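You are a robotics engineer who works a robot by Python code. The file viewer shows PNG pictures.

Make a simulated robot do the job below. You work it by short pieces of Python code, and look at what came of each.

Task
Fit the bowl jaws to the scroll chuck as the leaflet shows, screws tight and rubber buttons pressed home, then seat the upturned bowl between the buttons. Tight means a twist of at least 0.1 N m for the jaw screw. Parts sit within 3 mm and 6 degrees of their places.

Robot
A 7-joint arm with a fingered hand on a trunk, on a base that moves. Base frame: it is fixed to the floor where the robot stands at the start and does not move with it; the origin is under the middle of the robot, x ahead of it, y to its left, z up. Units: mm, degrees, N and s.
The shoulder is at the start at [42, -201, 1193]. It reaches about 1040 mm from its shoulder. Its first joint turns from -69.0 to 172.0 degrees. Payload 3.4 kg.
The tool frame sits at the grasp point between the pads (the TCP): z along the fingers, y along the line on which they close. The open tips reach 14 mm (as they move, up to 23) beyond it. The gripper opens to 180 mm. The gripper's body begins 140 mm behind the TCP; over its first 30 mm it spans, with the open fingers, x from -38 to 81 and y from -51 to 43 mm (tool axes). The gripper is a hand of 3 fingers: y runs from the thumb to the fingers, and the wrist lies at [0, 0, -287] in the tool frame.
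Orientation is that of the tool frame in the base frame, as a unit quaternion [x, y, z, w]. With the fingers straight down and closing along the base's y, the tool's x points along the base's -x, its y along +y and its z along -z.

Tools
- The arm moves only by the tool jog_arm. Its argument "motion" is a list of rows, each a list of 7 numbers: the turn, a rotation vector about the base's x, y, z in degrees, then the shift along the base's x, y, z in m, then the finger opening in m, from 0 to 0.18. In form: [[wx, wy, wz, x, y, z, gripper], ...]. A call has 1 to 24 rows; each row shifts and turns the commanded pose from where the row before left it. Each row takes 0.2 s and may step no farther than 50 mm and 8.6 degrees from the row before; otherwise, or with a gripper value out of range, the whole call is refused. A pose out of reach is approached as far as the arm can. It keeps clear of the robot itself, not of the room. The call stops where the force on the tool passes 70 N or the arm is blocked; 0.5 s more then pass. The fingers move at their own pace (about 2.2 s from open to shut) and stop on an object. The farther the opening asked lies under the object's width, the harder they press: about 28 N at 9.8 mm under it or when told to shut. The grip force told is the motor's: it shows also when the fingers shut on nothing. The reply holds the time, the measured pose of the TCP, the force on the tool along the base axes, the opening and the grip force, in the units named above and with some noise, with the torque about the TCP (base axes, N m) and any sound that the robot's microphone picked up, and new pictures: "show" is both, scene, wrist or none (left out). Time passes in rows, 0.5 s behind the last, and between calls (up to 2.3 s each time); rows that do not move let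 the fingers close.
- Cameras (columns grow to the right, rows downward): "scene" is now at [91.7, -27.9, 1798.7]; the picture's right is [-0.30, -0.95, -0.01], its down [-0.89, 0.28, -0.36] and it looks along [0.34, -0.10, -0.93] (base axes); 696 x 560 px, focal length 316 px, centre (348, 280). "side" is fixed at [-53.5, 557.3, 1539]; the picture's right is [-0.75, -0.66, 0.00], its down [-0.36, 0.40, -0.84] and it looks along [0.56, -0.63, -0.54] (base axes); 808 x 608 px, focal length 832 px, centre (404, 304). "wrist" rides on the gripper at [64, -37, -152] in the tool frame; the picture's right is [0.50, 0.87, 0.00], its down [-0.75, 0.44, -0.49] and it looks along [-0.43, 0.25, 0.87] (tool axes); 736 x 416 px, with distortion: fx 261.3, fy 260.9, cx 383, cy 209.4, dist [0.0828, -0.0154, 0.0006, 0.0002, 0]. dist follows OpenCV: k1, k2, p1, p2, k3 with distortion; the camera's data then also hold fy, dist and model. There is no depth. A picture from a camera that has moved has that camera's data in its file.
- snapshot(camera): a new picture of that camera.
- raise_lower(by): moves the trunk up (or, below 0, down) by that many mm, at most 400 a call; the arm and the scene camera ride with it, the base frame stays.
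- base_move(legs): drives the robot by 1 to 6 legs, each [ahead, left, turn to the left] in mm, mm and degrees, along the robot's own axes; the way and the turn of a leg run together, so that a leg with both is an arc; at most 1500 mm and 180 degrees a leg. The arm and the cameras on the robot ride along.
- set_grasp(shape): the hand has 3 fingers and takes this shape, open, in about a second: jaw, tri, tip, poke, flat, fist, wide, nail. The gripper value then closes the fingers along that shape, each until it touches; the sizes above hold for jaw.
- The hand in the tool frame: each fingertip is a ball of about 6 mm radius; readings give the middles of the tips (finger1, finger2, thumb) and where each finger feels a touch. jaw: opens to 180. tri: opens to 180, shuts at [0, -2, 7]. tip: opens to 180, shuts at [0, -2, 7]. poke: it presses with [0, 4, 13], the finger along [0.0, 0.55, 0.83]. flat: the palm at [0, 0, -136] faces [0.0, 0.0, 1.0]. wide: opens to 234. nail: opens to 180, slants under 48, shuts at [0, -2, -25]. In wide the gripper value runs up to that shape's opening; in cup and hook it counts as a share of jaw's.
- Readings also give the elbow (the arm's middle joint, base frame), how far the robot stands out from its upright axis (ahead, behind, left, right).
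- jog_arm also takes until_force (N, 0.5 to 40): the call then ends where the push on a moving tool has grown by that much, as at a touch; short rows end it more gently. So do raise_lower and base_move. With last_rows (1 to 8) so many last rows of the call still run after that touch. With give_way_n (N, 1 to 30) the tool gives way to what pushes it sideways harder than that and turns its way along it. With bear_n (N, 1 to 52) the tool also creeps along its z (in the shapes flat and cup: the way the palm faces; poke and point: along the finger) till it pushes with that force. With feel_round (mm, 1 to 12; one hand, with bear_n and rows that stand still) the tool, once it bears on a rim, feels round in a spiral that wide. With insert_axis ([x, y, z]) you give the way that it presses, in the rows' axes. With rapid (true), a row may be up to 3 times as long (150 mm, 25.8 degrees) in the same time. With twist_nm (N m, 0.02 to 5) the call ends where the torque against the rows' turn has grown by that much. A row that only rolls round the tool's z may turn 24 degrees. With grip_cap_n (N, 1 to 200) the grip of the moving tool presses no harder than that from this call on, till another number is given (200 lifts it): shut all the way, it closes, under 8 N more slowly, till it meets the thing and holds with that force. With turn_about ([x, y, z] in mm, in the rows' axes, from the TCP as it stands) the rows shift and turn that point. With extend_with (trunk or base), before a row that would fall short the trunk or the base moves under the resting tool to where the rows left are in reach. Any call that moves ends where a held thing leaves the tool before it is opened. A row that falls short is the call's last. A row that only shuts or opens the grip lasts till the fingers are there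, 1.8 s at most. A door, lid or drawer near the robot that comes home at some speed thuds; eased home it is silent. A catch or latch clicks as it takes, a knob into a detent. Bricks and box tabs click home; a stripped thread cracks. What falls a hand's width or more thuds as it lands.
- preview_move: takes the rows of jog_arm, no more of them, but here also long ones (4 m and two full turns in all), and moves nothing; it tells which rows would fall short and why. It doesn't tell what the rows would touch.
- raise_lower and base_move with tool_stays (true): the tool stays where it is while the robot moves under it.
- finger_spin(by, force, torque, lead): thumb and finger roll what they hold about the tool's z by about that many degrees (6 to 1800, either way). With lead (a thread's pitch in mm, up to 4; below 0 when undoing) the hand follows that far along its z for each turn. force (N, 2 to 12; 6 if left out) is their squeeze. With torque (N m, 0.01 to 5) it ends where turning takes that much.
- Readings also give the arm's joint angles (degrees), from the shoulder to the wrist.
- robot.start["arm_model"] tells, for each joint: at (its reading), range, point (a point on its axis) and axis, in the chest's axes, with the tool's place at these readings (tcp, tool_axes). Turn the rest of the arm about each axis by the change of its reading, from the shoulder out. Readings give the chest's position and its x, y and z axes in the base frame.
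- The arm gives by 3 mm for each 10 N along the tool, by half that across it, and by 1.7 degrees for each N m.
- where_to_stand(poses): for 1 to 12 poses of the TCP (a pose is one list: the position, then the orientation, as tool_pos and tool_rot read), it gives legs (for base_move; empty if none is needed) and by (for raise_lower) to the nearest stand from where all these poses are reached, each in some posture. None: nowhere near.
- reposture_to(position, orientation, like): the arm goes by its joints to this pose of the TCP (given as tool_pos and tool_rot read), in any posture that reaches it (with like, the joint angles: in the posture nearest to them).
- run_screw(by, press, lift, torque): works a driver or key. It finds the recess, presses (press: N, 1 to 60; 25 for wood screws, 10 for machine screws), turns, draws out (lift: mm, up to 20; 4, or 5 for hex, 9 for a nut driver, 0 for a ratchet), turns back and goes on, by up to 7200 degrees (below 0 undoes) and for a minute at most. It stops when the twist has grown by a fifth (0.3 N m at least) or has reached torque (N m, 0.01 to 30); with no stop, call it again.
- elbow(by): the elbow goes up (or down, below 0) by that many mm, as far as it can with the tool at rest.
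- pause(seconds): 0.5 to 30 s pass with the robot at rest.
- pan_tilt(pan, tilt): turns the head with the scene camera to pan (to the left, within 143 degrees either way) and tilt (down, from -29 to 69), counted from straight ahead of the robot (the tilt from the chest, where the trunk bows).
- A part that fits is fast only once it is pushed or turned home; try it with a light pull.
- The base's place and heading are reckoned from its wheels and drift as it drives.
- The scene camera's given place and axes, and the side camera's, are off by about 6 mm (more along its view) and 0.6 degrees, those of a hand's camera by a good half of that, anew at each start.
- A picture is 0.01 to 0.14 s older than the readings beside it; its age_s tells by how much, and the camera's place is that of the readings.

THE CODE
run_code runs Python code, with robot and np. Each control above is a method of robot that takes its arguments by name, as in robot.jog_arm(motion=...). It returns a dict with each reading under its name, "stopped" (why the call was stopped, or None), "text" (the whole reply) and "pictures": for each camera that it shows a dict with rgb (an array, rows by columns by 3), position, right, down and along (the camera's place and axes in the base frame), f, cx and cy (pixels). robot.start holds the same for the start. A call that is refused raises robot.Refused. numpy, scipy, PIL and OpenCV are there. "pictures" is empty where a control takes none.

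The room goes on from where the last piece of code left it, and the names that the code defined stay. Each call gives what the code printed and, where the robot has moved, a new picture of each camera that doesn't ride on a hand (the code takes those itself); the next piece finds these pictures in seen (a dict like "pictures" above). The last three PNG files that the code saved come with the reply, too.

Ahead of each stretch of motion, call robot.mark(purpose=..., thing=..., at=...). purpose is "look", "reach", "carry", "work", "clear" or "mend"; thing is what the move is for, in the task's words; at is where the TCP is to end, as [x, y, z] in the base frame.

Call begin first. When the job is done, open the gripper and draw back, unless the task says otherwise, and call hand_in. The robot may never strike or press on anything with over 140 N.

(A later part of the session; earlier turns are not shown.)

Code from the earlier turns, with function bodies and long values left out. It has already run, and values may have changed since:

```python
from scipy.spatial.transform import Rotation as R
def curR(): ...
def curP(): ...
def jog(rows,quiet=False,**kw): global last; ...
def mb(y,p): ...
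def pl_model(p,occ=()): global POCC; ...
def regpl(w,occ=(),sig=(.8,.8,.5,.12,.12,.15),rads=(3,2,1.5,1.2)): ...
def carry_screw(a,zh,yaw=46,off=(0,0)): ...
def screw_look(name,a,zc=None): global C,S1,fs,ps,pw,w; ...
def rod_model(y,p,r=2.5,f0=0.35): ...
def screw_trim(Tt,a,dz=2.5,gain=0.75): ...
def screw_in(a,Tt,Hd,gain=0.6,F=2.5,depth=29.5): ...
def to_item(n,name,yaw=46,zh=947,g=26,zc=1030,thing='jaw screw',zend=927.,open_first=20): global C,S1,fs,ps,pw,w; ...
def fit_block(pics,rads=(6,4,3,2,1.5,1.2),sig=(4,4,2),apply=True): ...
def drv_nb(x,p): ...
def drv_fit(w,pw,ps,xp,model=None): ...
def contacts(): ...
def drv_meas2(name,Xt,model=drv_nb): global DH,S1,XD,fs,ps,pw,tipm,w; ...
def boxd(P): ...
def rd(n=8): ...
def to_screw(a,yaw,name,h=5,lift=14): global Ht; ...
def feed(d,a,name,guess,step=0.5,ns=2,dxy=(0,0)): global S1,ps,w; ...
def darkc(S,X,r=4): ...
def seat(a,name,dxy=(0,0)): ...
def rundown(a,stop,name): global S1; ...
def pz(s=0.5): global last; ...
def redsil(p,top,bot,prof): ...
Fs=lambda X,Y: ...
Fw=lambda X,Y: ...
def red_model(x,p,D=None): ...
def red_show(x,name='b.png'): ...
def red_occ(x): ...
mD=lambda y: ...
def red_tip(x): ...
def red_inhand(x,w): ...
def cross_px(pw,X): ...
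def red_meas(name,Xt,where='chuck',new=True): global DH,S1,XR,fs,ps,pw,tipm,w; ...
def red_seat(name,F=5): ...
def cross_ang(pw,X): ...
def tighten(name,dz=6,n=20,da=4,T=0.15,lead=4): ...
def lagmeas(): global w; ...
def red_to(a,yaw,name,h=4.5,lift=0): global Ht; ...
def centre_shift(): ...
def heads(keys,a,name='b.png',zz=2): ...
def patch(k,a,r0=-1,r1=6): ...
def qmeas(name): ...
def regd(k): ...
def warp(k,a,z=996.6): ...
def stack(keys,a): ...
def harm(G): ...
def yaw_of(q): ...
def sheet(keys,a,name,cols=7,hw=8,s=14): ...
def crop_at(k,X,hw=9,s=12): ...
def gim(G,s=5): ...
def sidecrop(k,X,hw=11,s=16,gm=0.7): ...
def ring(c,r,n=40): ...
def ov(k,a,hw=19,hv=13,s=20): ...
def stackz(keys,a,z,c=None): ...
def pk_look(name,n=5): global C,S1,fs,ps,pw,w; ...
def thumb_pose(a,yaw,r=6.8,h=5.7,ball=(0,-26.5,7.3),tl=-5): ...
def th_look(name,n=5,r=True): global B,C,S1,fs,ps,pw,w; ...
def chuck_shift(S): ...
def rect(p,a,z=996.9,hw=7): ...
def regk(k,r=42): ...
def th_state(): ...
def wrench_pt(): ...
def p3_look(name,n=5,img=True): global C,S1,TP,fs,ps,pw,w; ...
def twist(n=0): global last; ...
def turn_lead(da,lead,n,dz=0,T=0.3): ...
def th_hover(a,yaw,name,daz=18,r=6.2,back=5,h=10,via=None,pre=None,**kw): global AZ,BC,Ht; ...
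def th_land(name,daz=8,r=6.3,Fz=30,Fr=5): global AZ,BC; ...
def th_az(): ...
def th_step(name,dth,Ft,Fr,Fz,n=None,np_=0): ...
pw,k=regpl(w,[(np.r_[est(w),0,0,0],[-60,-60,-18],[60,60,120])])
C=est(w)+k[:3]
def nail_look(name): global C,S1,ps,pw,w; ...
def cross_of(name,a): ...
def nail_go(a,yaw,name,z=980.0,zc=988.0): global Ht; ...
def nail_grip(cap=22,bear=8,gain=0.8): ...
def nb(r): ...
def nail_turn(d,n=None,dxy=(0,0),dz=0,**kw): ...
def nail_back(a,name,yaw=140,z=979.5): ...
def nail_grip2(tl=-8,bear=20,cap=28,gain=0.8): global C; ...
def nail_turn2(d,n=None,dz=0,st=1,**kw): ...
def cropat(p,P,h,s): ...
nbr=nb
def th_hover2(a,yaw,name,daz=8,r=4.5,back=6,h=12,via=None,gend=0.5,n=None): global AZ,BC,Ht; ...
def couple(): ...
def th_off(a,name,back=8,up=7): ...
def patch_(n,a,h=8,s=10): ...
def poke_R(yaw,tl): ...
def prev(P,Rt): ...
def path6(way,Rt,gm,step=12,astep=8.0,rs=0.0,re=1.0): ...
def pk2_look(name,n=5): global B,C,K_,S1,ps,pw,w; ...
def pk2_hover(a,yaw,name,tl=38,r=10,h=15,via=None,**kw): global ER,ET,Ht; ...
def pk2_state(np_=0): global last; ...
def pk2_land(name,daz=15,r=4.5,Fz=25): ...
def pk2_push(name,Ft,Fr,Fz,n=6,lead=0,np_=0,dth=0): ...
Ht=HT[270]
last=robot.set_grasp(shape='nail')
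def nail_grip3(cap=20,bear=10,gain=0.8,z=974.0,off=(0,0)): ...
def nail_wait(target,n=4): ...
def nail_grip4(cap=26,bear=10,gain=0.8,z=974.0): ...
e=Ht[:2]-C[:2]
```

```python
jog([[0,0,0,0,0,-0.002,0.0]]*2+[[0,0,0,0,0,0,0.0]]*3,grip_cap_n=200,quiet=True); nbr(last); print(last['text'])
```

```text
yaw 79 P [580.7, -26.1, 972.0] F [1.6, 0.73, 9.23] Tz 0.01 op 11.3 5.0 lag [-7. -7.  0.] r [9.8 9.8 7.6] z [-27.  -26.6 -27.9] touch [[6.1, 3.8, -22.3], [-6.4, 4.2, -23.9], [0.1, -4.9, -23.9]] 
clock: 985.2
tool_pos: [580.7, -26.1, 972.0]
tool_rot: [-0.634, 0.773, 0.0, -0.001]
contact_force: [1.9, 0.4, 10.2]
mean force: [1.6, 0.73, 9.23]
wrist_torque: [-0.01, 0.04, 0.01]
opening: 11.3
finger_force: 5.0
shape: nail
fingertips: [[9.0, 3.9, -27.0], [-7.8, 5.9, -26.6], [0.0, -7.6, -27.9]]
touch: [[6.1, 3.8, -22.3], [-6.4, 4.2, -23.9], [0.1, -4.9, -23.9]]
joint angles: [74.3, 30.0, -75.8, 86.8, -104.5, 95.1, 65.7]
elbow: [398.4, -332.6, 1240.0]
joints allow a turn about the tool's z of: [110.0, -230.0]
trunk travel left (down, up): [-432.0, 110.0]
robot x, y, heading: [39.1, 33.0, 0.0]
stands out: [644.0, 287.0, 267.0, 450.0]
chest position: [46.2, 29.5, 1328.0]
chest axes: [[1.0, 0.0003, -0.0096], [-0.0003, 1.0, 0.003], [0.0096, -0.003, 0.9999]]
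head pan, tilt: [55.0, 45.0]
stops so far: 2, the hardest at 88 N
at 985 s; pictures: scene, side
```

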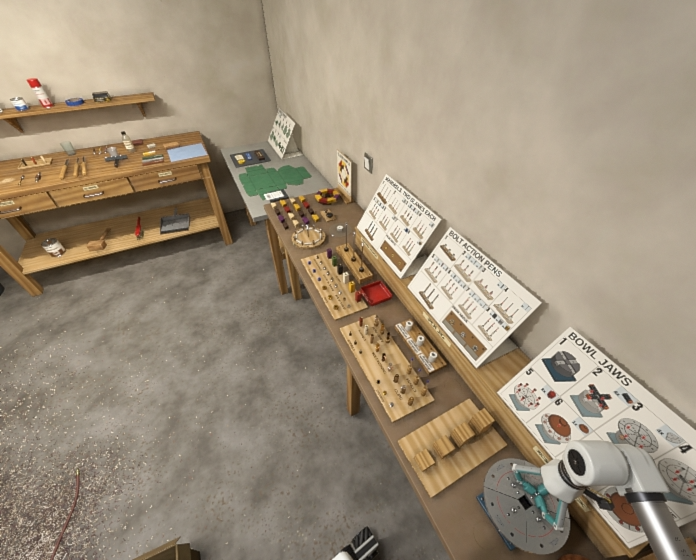

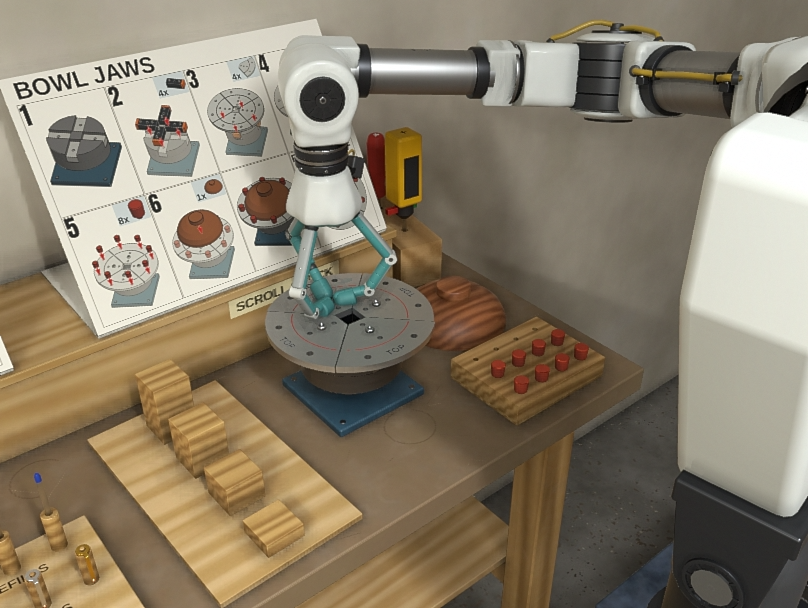

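```python
G=nail_back(0,'n0c',yaw=130,z=981)
nail_grip3(cap=26); nail_wait(26,2)
```

```text
TCP [579.19 -26.83 978.33] view [-0.57 -0.01  0.01  0.    0.03  0.01]
tips - head [[2.4, -16.9, 5.6], [-17.4, 5.6, 6.1], [11.6, 11.4, 5.7]]
cross (np.float64(5.5), np.float64(0.118))
yaw 130 P [580.7, -26.5, 974.1] F [0.6, 0.1, 3.3] Tz 0.01 op 22.6 0.0 lag [-2. -2. -1.] r [17.6 17.  17. ] z [-24.7 -25.1 -24.8] touch [None, None, [-1.3, -16.4, -18.1]] 
yaw 130 P [581.7, -26.6, 973.0] F [-1.0, 0.42, 9.33] Tz 0.0 op 8.3 5.3 lag [-2.  1.  5.] r [10.2 10.   6.3] z [-26.3 -26.  -26.7] touch [[5.3, 4.0, -22.0], [-5.4, 4.5, -21.0], [0.6, -4.8, -22.7]] 
yaw 130 P [581.9, -26.4, 973.2] F [-1.03, 0.25, 10.68] Tz 0.0 op 7.3 5.4 lag [-2.  1.  5.] r [10.2 10.   6.3] z [-26.3 -26.  -26.7] touch [[4.6, 4.3, -21.6], [-6.4, 4.7, -20.2], [-0.6, -4.6, -21.5]] 
yaw 130 P [581.9, -26.4, 973.2] F [-0.77, -0.37, 10.48] Tz -0.01 op 7.3 4.9 lag [-2.  1.  5.] r [10.2 10.   6.3] z [-26.3 -26.  -26.7] touch [[5.6, 4.3, -22.0], [-5.8, 4.3, -20.8], [-0.8, -4.3, -21.9]] 
yaw 130 P [581.9, -26.4, 973.2] F [-1.12, 0.63, 10.79] Tz -0.01 op 7.3 5.2 lag [-2.  1.  5.] r [10.2 10.   6.3] z [-26.3 -26.  -26.7] touch [[5.6, 4.5, -22.1], [-5.7, 3.7, -20.8], [-0.4, -5.9, -21.5]]
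at 993 s; pictures: scene, side, a.png
```

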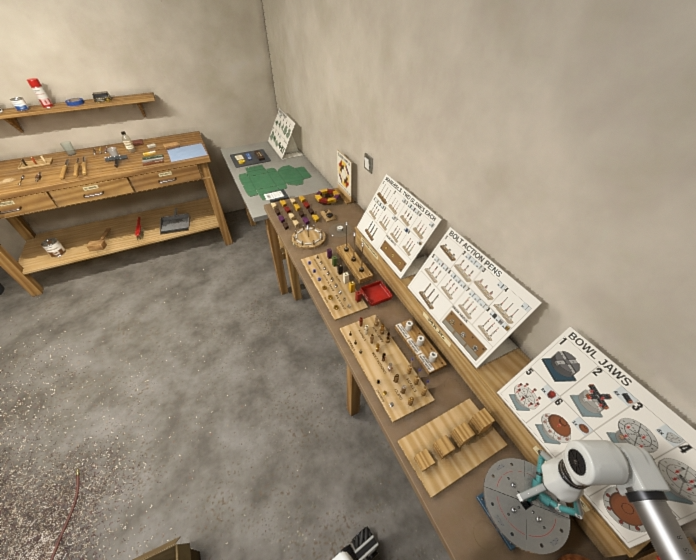

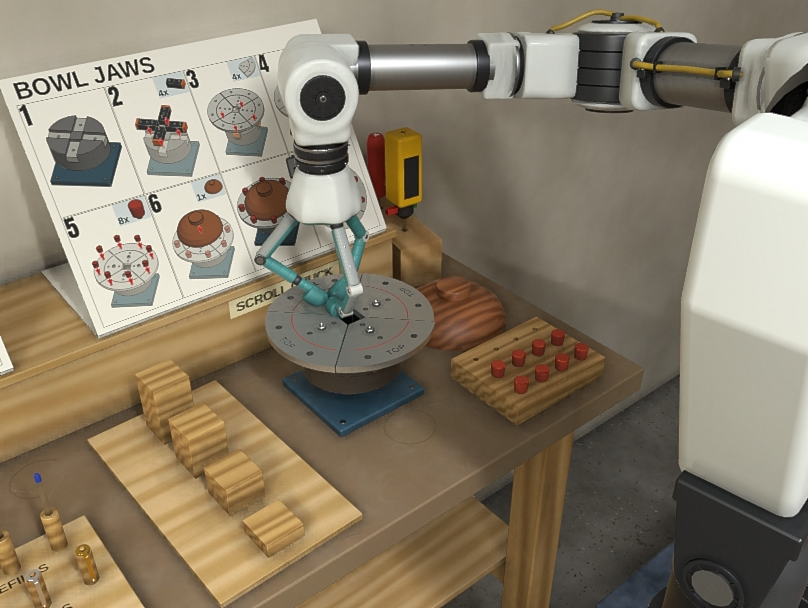

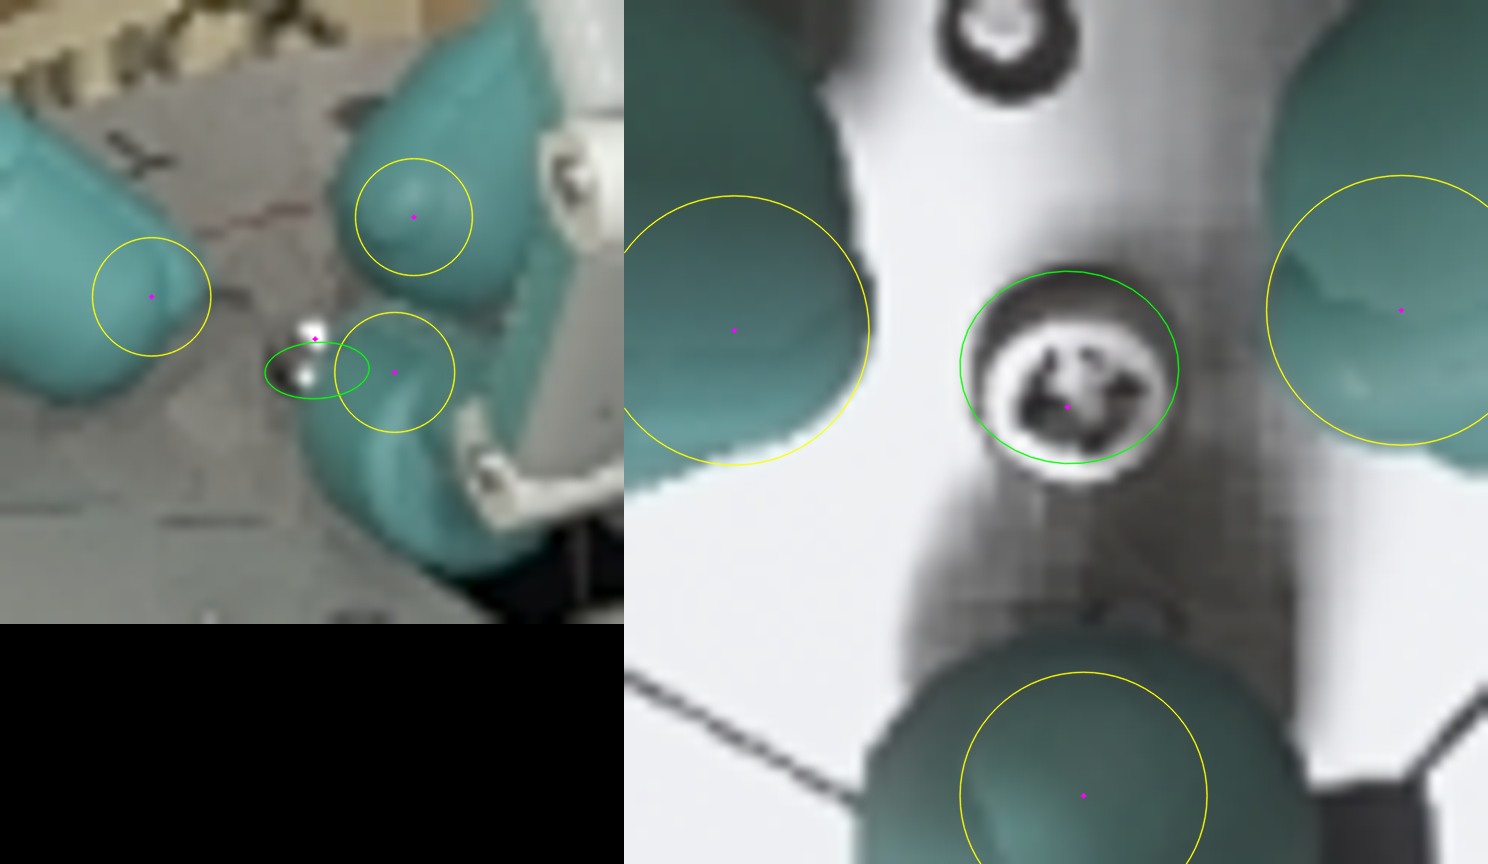

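```python
nail_turn(-12,n=3,dz=-6.0); nail_wait(26,1)
```

```text
yaw 118 P [581.6, -25.1, 972.2] F [0.35, -0.96, 18.06] Tz 0.04 op 8.6 7.4 lag [-3. -9.  5.] r [10.7 10.1  6.3] z [-26.2 -26.  -26.7] touch [[8.3, 5.5, -21.2], [-6.7, 5.2, -21.2], [0.4, -4.1, -23.2]] 
yaw 118 P [581.3, -25.4, 972.1] F [-0.11, -1.43, 18.51] Tz 0.03 op 9.1 13.3 lag [-7. -9.  3.] r [10.3 10.1  6.3] z [-26.6 -26.  -27.8] touch [[6.7, 6.4, -21.6], [-5.9, 4.2, -21.5], [-0.6, -4.0, -23.8]]
at 995 s; pictures: scene, side
```

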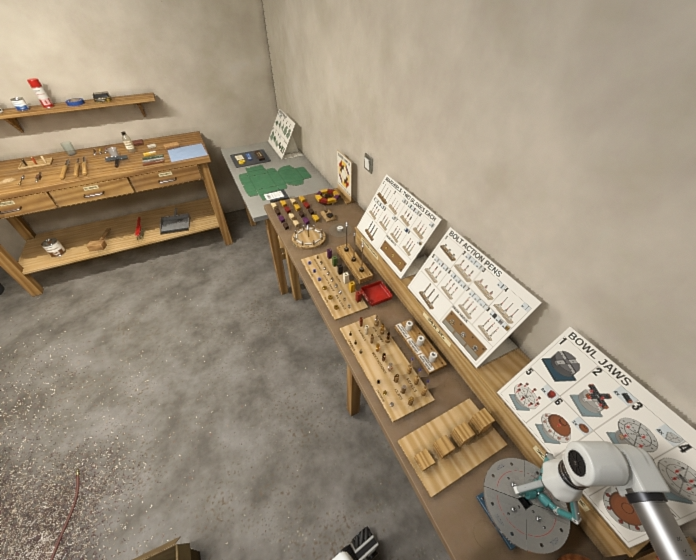

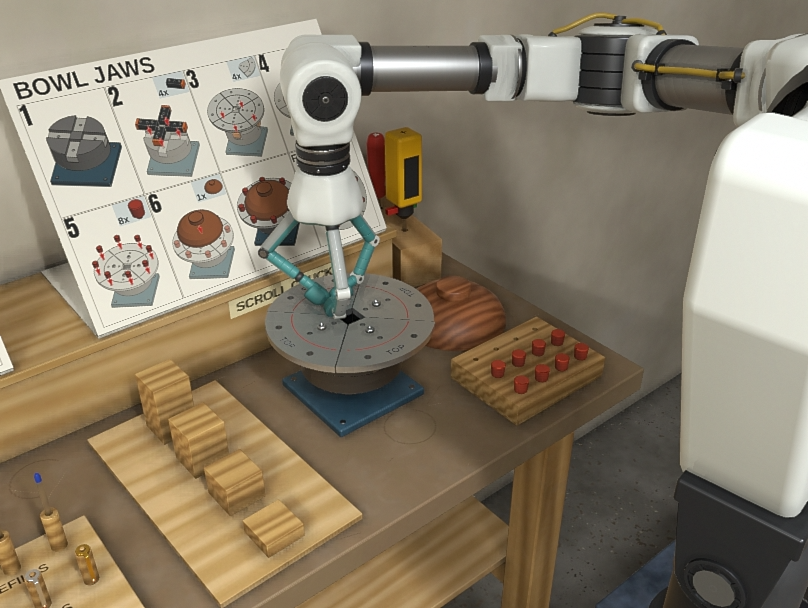

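```python
nail_wait(26,3)
nail_turn(-25,n=4,dz=5.0); nail_turn(-20,n=4); t=twist(2)
nail_look('n0d')
```

```text
yaw 118 P [581.3, -25.5, 971.9] F [0.05, -1.28, 18.09] Tz 0.03 op 9.1 21.6 lag [-7. -6.  1.] r [10.3  9.8  5.7] z [-26.6 -27.8 -29.5] touch [[7.5, 5.2, -21.1], [-7.3, 5.0, -22.1], [-1.4, -4.1, -22.7]] 
yaw 118 P [581.4, -25.4, 971.8] F [0.04, -1.1, 17.97] Tz -0.03 op 9.0 25.6 lag [-7. -6.  1.] r [10.3  9.8  5.7] z [-26.6 -27.8 -29.5] touch [[6.6, 4.5, -21.8], [-6.9, 5.6, -20.4], [-1.1, -4.1, -22.7]] 
yaw 93 P [581.3, -24.8, 972.2] F [1.57, 2.64, 10.27] Tz 0.15 op 8.2 25.8 lag [-21. -20.   1.] r [10.3  9.   5.7] z [-26.2 -27.7 -29.5] touch [[8.3, 2.5, -21.0], [-4.7, 4.6, -21.7], [1.2, -5.4, -22.1]] 
yaw 73 P [582.0, -25.2, 972.3] F [1.7, -1.62, 9.38] Tz 0.1 op 7.7 26.0 lag [-26. -15.   1.] r [12.2  8.6  5.7] z [-26.5 -25.9 -29.5] touch [[6.8, 2.1, -21.6], [-3.0, 4.8, -20.5], [0.8, -4.2, -23.4]] 
F [ 1.8 -1.8  9.8] Tz [0.1, 0.13, 0.08] twist about the screw 0.105
TCP [582.58 -25.46 973.3 ] view [0.9  0.34 0.01 0.02 0.   0.35]
tips - head [[-2.4, -10.2, 1.7], [1.2, 10.3, 1.6], [6.9, 0.4, 5.1]]
at 1001 s; pictures: scene, side, a.png
```

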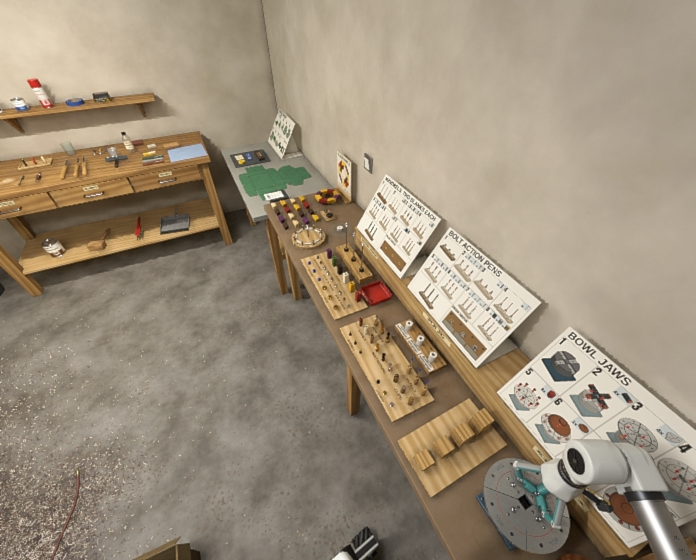

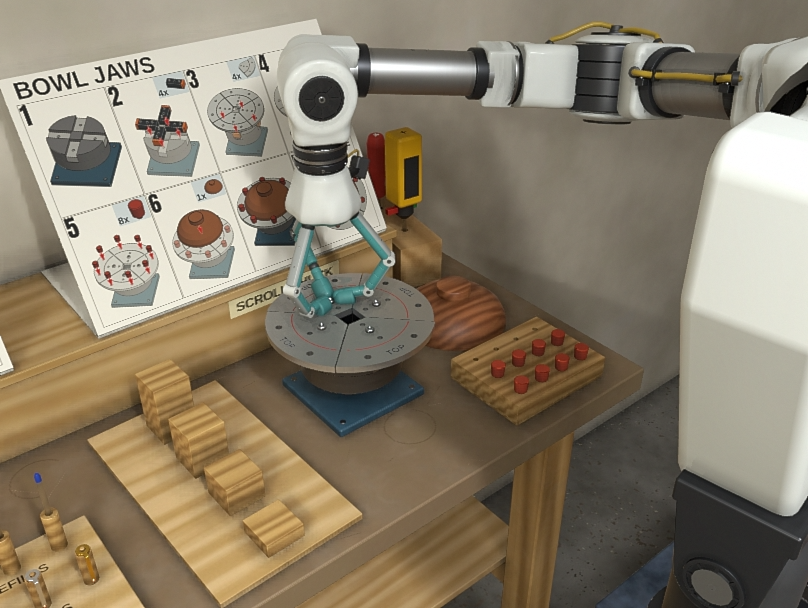

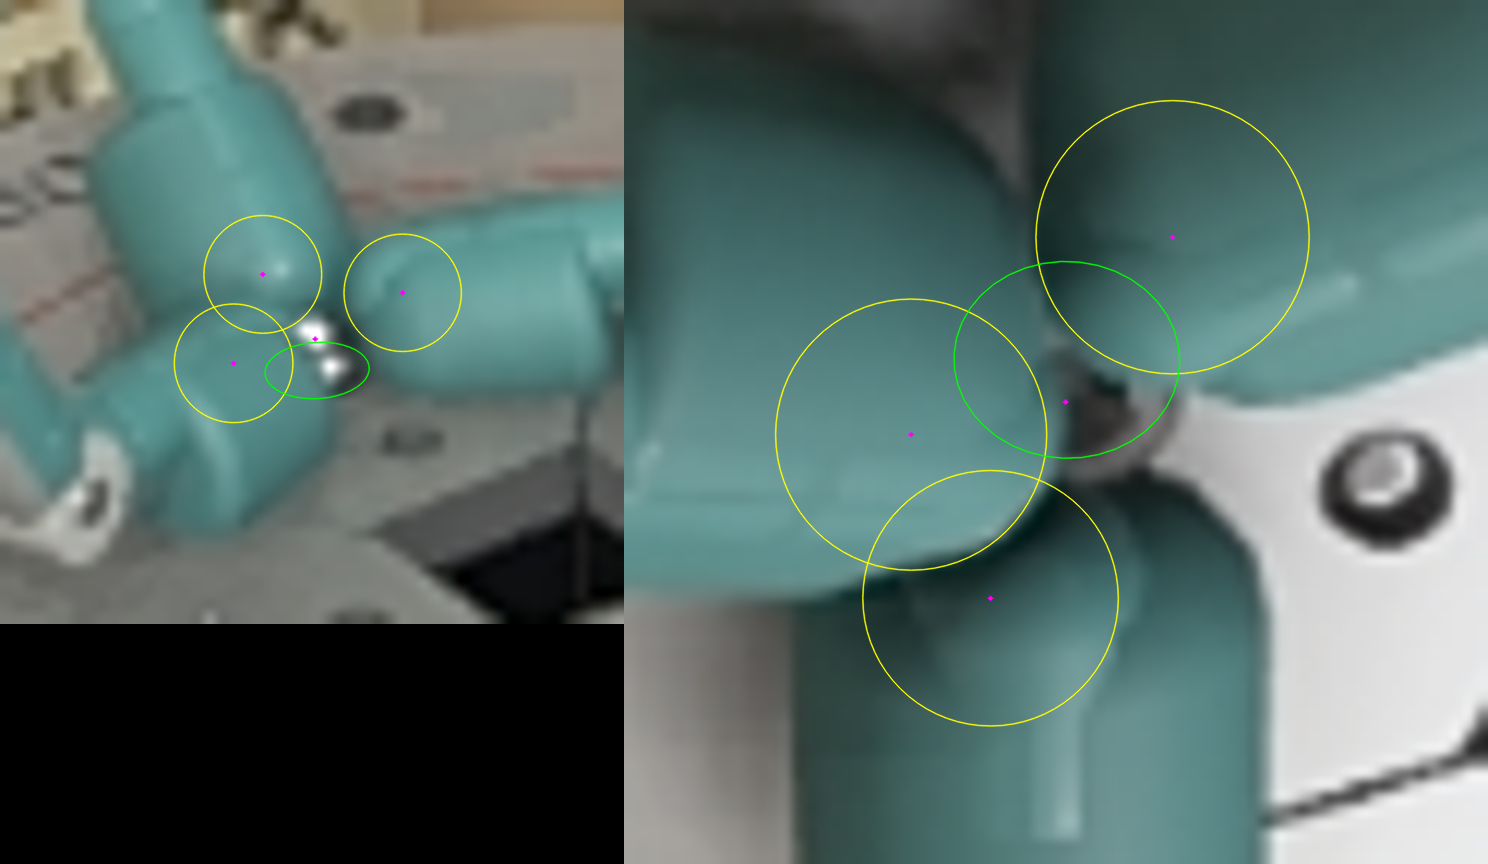

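```python
def tool_off():
    o=curR().inv().apply(np.r_[C[:2]-Ht[:2],0])[:2]; print('TCP off the axis, tool x,y',o.round(1)); return o
def nail_turn3(d,want=(0.8,0.8),gain=1.2,n=4,dz=0):
    o=tool_off(); Rm=R.from_euler('z',d,degrees=True)*curR(); tgt=Rm.apply([want[0],want[1],0])[:2]; sh=(Ht[:2]+tgt-C[:2])*gain
    jog([[0,0,d/n,sh[0]/n/1000,sh[1]/n/1000,dz/n/1000,0.0]]*n+[[0,0,0,0,0,0,0.0]]*2,quiet=True); nbr(last)
nail_turn3(-18,gain=1.4); t=twist(2)
nail_look('n0e'); tool_off()
```

```text
TCP off the axis, tool x,y [-2.1 -1.5]
yaw 55 P [580.0, -28.4, 973.2] F [9.44, -1.02, 10.52] Tz 0.15 op 6.8 26.0 lag [-39.  -4.  -2.] r [ 9.3 10.3  5. ] z [-26.2 -26.  -29.2] touch [[3.6, 0.1, -20.8], [-5.7, 4.5, -20.6], [-0.3, -4.6, -23.4]] 
F [10.1 -0.6 11.4] Tz [0.15, 0.14, 0.15] twist about the screw 0.129
TCP [581.46 -28.42 973.07] view [ 1.32 -0.33 -0.68 -0.   -0.07  0.43]
tips - head [[-3.0, -9.7, 1.9], [1.2, 9.0, 1.6], [5.2, -4.0, 4.9]]
TCP off the axis, tool x,y [ 0.6 -1.6]
at 1003 s; pictures: scene, side, a.png
```

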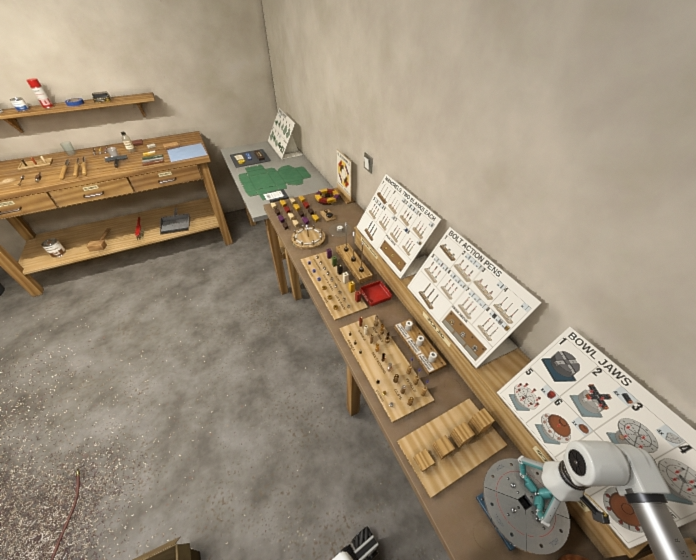

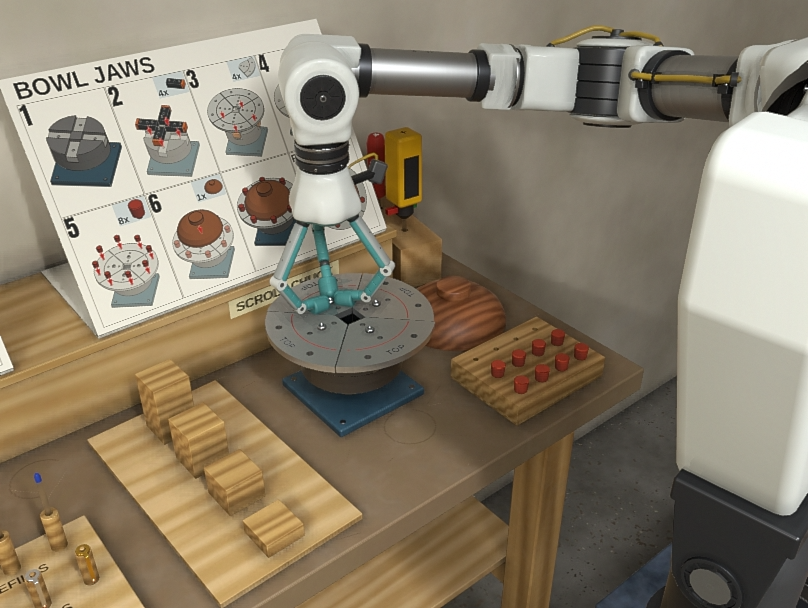

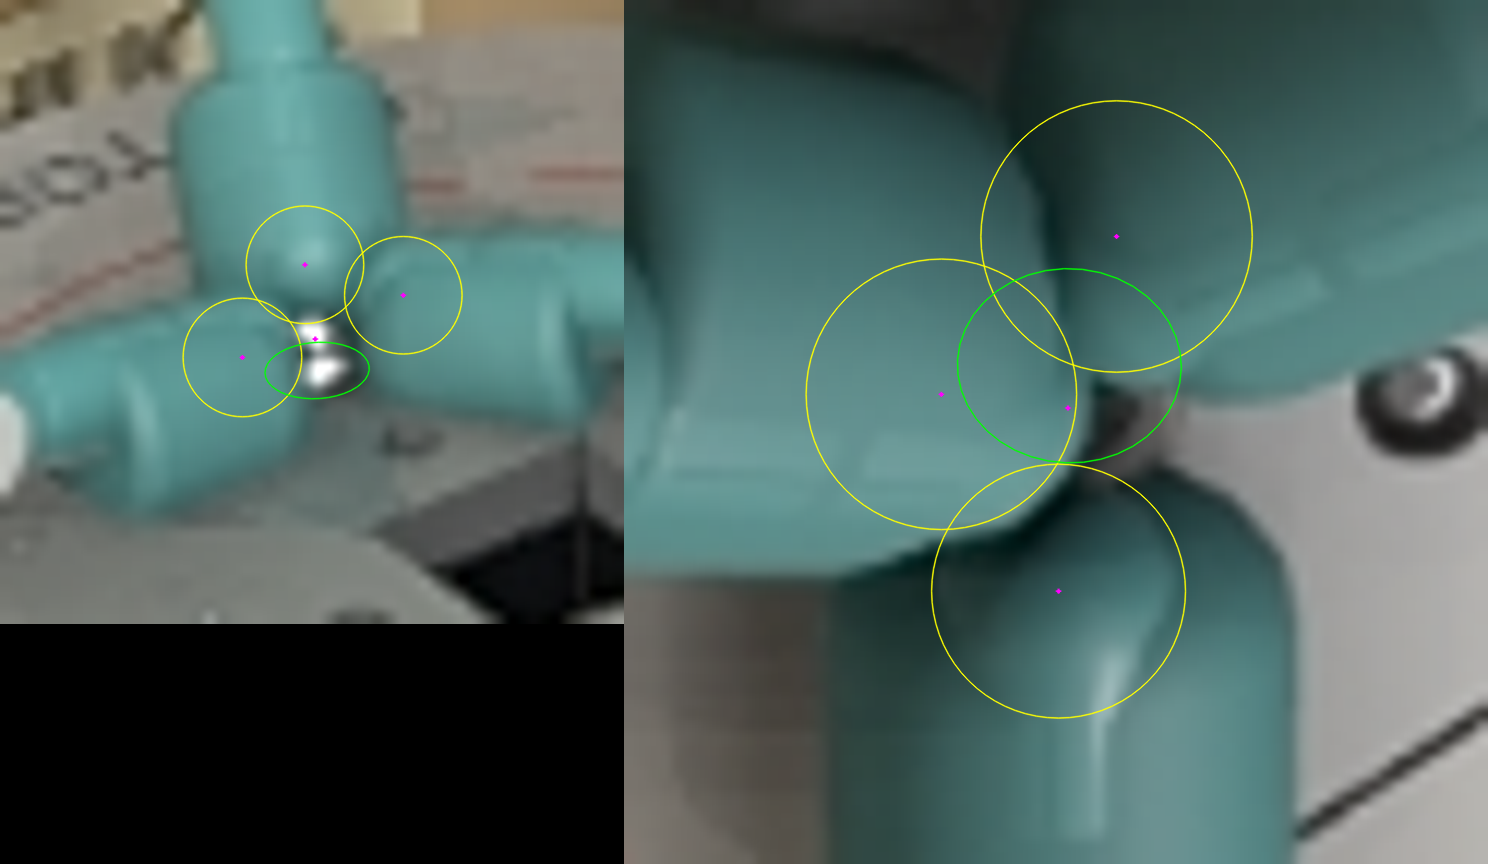

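```python
def nail_release():
    F=np.array(last.get('mean force',last['contact_force']),float)
    robot.mark(purpose='clear',thing='jaw screw',at=[float(v) for v in curP()+[0,0,10]])
    jog([[0,0,0,F[0]/1500,F[1]/1500,0.003,0.022],[0,0,0,0,0,0.008,0.022]],quiet=True)
nail_release()
nail_go(90,130,'n90a',z=981)
print('0:',harm(rect(pw,0)),'270:',harm(rect(pw,270)))
def nail_grip5(cap=26,gain=0.8,z=974.0):
    e=Ht[:2]-C[:2]; dz=z-C[2]
    robot.mark(purpose='work',thing='jaw screw: tighten with the fingertips',at=[float(Ht[0]),float(Ht[1]),972.5])
    jog([[0,0,0,e[0]*gain/1000,e[1]*gain/1000,dz*.5/1000,0.022],[0,0,0,0,0,dz*.35/1000,0.022],[0,0,0,0,0,dz*.15/1000-0.003,0.022]],quiet=True); nbr(last)
    jog([[0,0,0,0,0,0,0.0]]*6,grip_cap_n=9,bear_n=10,quiet=True); nbr(last)
    jog([[0,0,-3,0,0,-0.002,0.0]]*3+[[0,0,0,0,0,0,0.0]]*2,grip_cap_n=cap,quiet=True); nbr(last)
    nail_wait(cap,4)
nail_grip5(); nail_look('n90b'); tool_off()
```

```text
TCP [548.59  20.31 980.61] view [-0.08  0.96 -0.63  0.03  0.03  0.35]
tips - head [[2.8, -15.6, 8.5], [-15.5, 7.2, 8.5], [14.2, 12.5, 7.8]]
cross (np.float64(6.6), np.float64(0.038))
0: (np.float64(-4.0), np.float64(0.081)) 270: (np.float64(-2.1), np.float64(0.001))
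yaw 130 P [548.3, 18.7, 973.1] F [0.4, -0.4, 5.8] Tz 0.0 op 22.5 0.0 lag [4. 0. 2.] r [16.9 17.4 16.9] z [-25.3 -25.2 -26.2] touch [[15.1, 7.3, -18.8], [-14.3, 8.0, -19.3], [0.7, -15.4, -19.0]] 
yaw 130 P [547.7, 20.6, 972.5] F [-0.59, 0.48, 9.39] Tz -0.01 op 8.6 4.5 lag [-3.  2.  2.] r [ 8.7 10.1  8.2] z [-26.1 -26.3 -27.1] touch [[5.4, 2.8, -21.4], [-6.1, 4.6, -21.7], [-0.5, -5.1, -22.3]] 
yaw 121 P [548.6, 19.5, 972.9] F [0.9, 0.06, 21.46] Tz 0.07 op 9.7 5.1 lag [-4. -5.  0.] r [ 9.8 10.9  7.3] z [-27.  -26.9 -27.8] touch [[7.5, 5.6, -21.9], [-6.7, 3.3, -21.4], [0.3, -4.8, -22.9]] 
yaw 121 P [548.6, 19.5, 972.9] F [1.16, -0.25, 21.62] Tz 0.08 op 9.7 4.3 lag [-4. -5.  0.] r [ 9.8 10.9  7.3] z [-27.  -26.9 -27.8] touch [[8.8, 4.4, -22.1], [-7.3, 3.7, -20.3], [0.2, -4.7, -23.5]] 
yaw 121 P [548.6, 19.5, 972.9] F [0.88, -0.6, 21.37] Tz 0.06 op 9.7 5.0 lag [-4. -5.  0.] r [ 9.8 10.9  7.3] z [-27.  -26.9 -27.8] touch [[8.3, 5.0, -21.6], [-6.8, 4.2, -20.3], [-0.2, -4.8, -23.6]] 
yaw 121 P [548.6, 19.5, 972.9] F [1.12, 0.25, 21.78] Tz 0.06 op 9.7 4.8 lag [-4. -5.  0.] r [ 9.8 10.9  7.3] z [-27.  -26.9 -27.8] touch [[8.0, 4.9, -21.5], [-6.8, 4.2, -21.5], [0.1, -4.8, -22.9]] 
yaw 121 P [548.6, 19.5, 972.9] F [1.21, -0.69, 21.6] Tz 0.06 op 9.7 4.7 lag [-4. -5.  0.] r [ 9.8 10.9  7.3] z [-27.  -26.9 -27.8] touch [[8.2, 6.0, -21.6], [-6.3, 3.9, -21.0], [-0.2, -4.8, -23.1]] 
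TCP [547.83  19.57 972.7 ] view [-0.56 -0.07 -0.15  0.05 -0.1   0.06]
tips - head [[1.0, -9.3, 2.3], [-9.9, 5.0, 2.2], [6.3, 4.3, 3.1]]
TCP off the axis, tool x,y [-0.5 -0.3]
at 1013 s; pictures: scene, side, a.png
```

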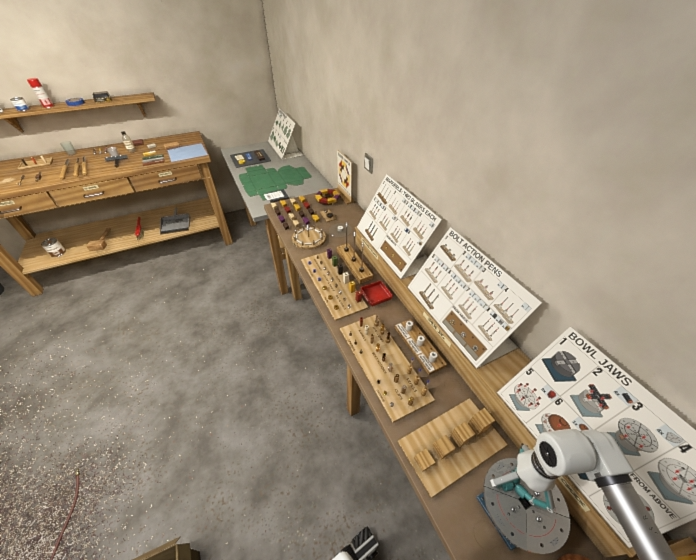

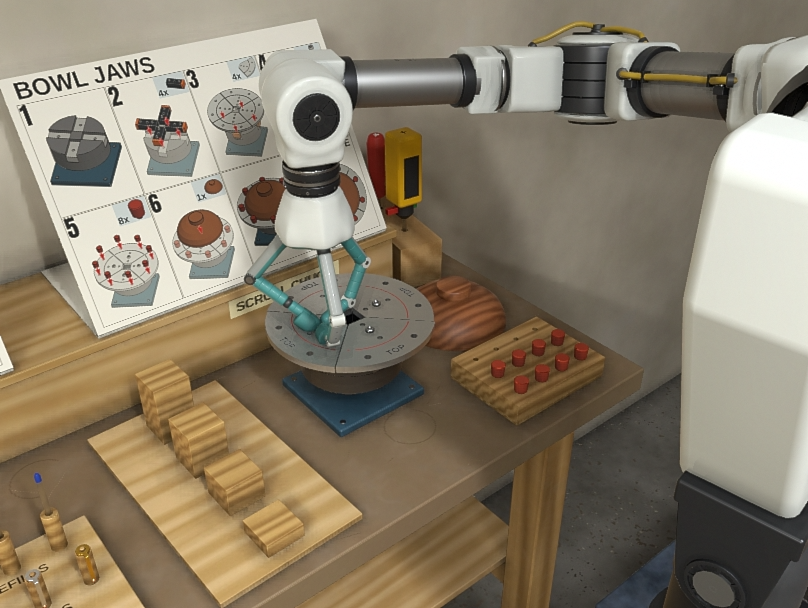

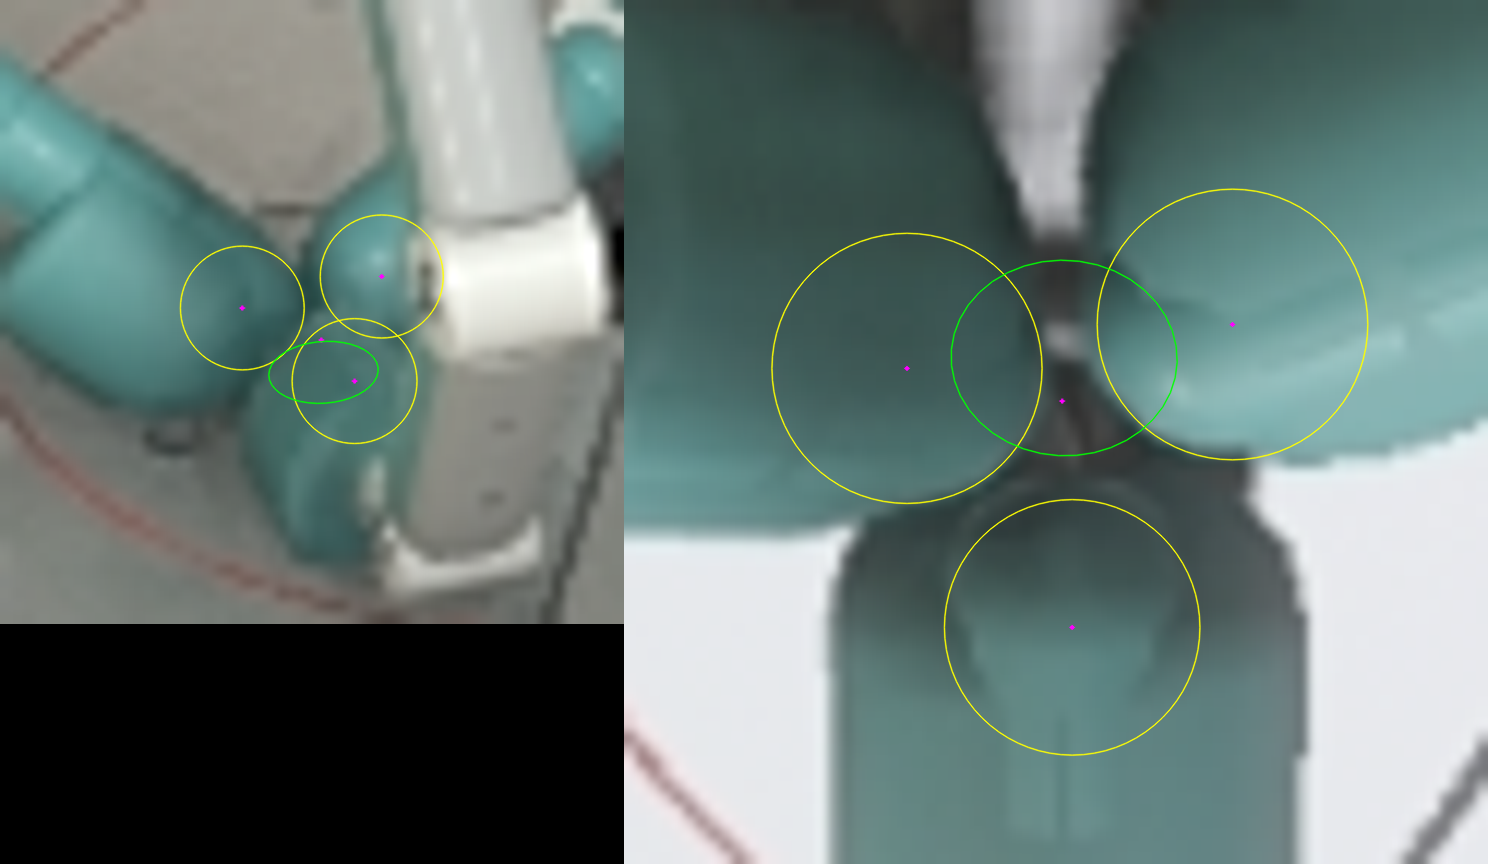

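```python
nail_turn(-15,n=3,dz=2.5); nail_wait(26,1)
```

```text
yaw 106 P [549.0, 19.2, 972.9] F [-2.62, -0.44, 15.79] Tz 0.04 op 9.4 13.3 lag [-10. -13.  -6.] r [ 9.  10.8  6.6] z [-26.8 -27.  -29. ] touch [[6.9, 3.8, -21.8], [-6.1, 5.3, -21.0], [0.4, -4.3, -23.4]] 
yaw 106 P [549.1, 19.2, 972.8] F [-2.76, -0.39, 16.25] Tz -0.01 op 9.3 21.2 lag [-10. -13.  -6.] r [ 9.  10.8  6.6] z [-26.8 -27.  -29. ] touch [[7.2, 3.7, -21.0], [-5.4, 5.1, -21.4], [-1.3, -4.4, -23.6]]
at 1016 s; pictures: scene, side
```

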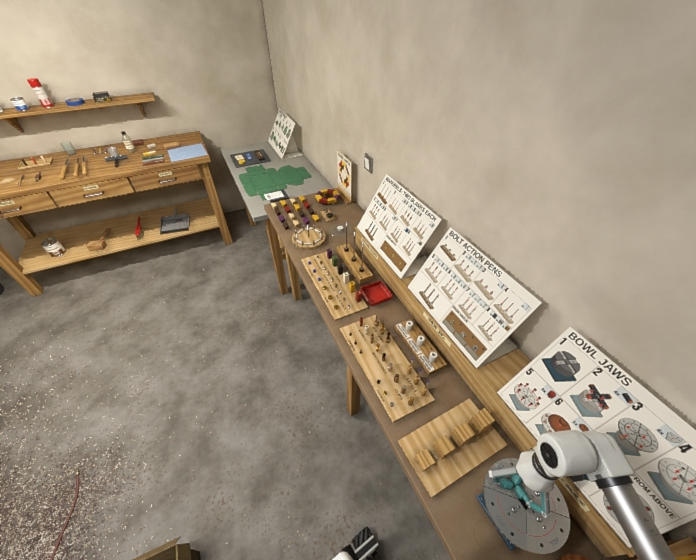

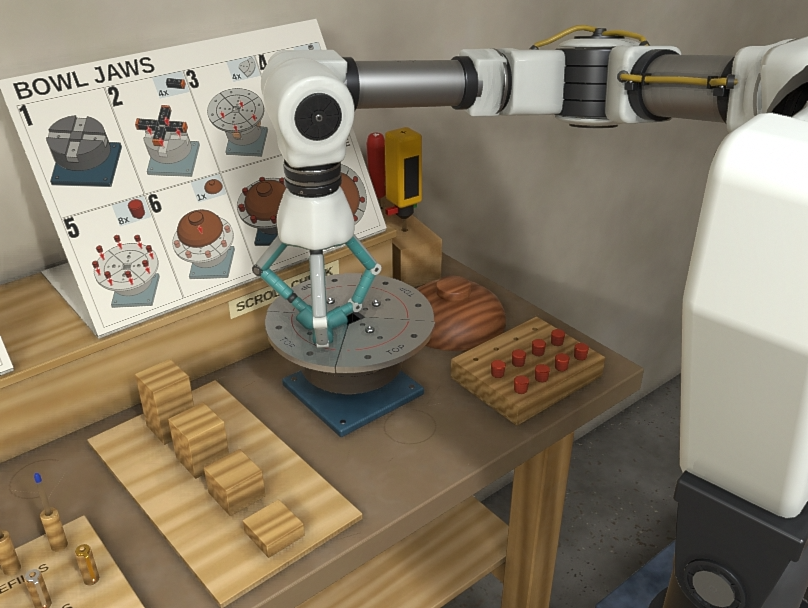

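```python
nail_look('n90c')
nail_turn3(-25,gain=1.0,dz=3.0); nail_look('n90d')
nail_turn3(-18,gain=1.0); nail_look('n90e'); t=twist(2); tool_off()
```

```text
TCP [548.74  19.87 971.89] view [-0.12  0.79 -1.    0.    0.03  0.55]
tips - head [[0.3, -8.4, 1.2], [-8.3, 6.1, 1.6], [7.1, 3.1, 3.5]]
TCP off the axis, tool x,y [-0.6 -1.1]
yaw 81 P [548.6, 19.2, 973.1] F [3.43, 4.48, 9.04] Tz 0.12 op 8.8 25.9 lag [-31. -15.  -6.] r [ 9.9 11.   6.6] z [-27.  -27.3 -29. ] touch [[6.1, 2.1, -21.4], [-6.4, 3.4, -21.3], [-0.2, -5.2, -22.8]] 
TCP [547.98  19.9  973.1 ] view [-0.74  0.82  0.43 -0.06 -0.18  0.43]
tips - head [[-1.1, -9.1, 2.6], [-6.4, 9.5, 3.1], [6.8, 0.4, 4.7]]
TCP off the axis, tool x,y [-0.9 -0. ]
yaw 63 P [547.6, 16.5, 972.4] F [4.85, 3.42, 8.55] Tz 0.1 op 8.3 25.8 lag [-36. -20.  -6.] r [ 9.1 10.2  6.6] z [-27.4 -26.1 -29. ] touch [[4.2, 0.2, -20.8], [-6.0, 5.2, -21.6], [-0.8, -4.3, -23.4]] 
TCP [548.14  17.28 972.26] view [ 0.54  0.57 -0.4   0.26 -0.06  0.02]
tips - head [[-2.9, -10.5, 2.2], [-3.6, 7.4, 1.1], [6.6, -4.4, 3.8]]
F [4.7 3.1 9. ] Tz [0.1, 0.08, 0.09] twist about the screw 0.099
TCP off the axis, tool x,y [ 1.4 -1.1]
at 1020 s; pictures: scene, side, a.png
```

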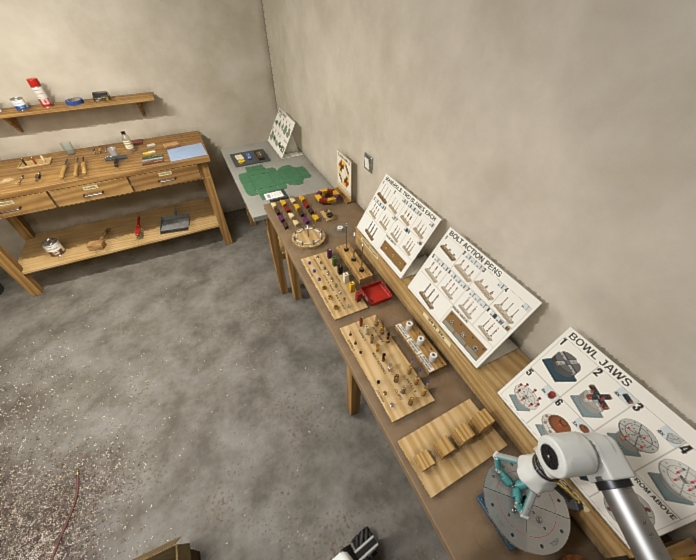

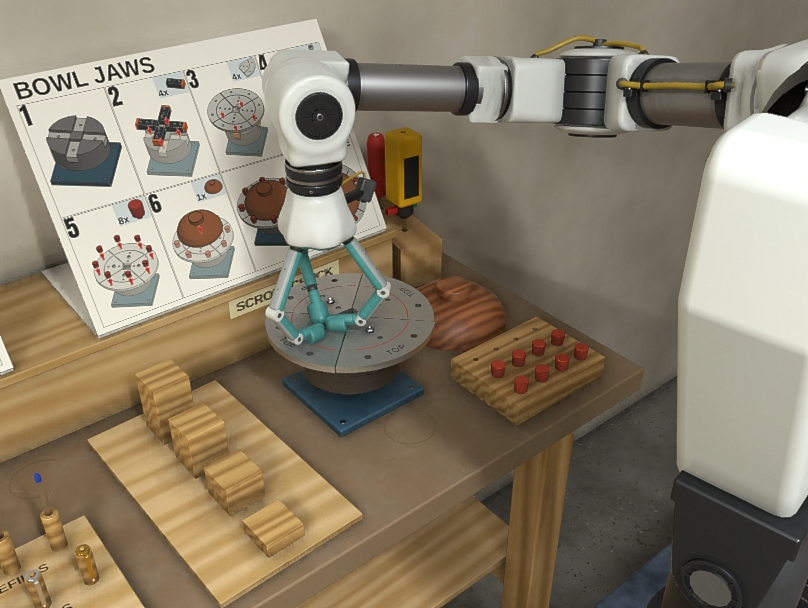

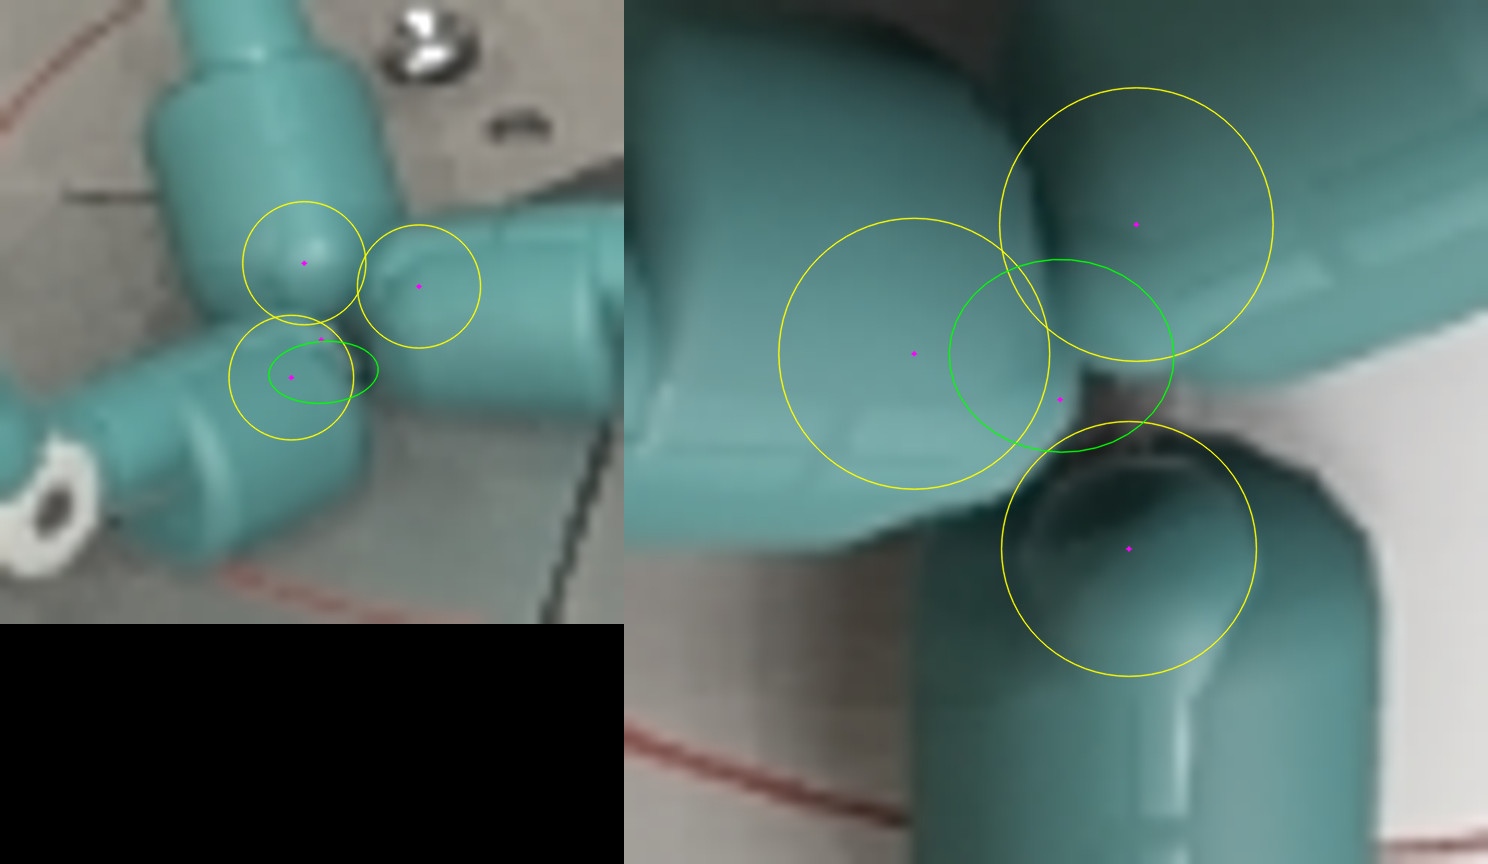

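```python
def nail_push(d,tx,ty,dz=0,n=4):
    Rm=R.from_euler('z',d,degrees=True)*curR(); F=np.array(last.get('mean force',last['contact_force']),float)
    want=-Rm.apply([tx,ty,0])[:2]; sh=-(want-F[:2])/1.4
    jog([[0,0,d/n,sh[0]/n/1000,sh[1]/n/1000,dz/n/1000,0.0]]*n+[[0,0,0,0,0,0,0.0]]*2,quiet=True); nbr(last)
nail_push(-14,3,11,dz=-1.5); nail_look('n90f'); t=twist(2); tool_off()
```

```text
yaw 49 P [546.4, 18.5, 973.2] F [11.06, -6.42, 12.91] Tz 0.12 op 8.6 25.7 lag [-40. -16.   1.] r [ 6.6 11.7  6.9] z [-26.5 -25.8 -29.6] touch [[3.3, -0.7, -22.6], [-6.2, 3.3, -20.4], [-0.3, -4.6, -22.7]] 
TCP [546.3   18.79 972.92] view [-0.06  0.49 -0.11  0.   -0.28  0.34]
tips - head [[-4.7, -6.2, 2.0], [-2.5, 11.2, 1.5], [3.8, -5.1, 5.1]]
F [11.4 -6.7 13.1] Tz [0.12, 0.0, 0.01] twist about the screw 0.056
TCP off the axis, tool x,y [1.1 1. ]
at 1022 s; pictures: scene, side, a.png
```

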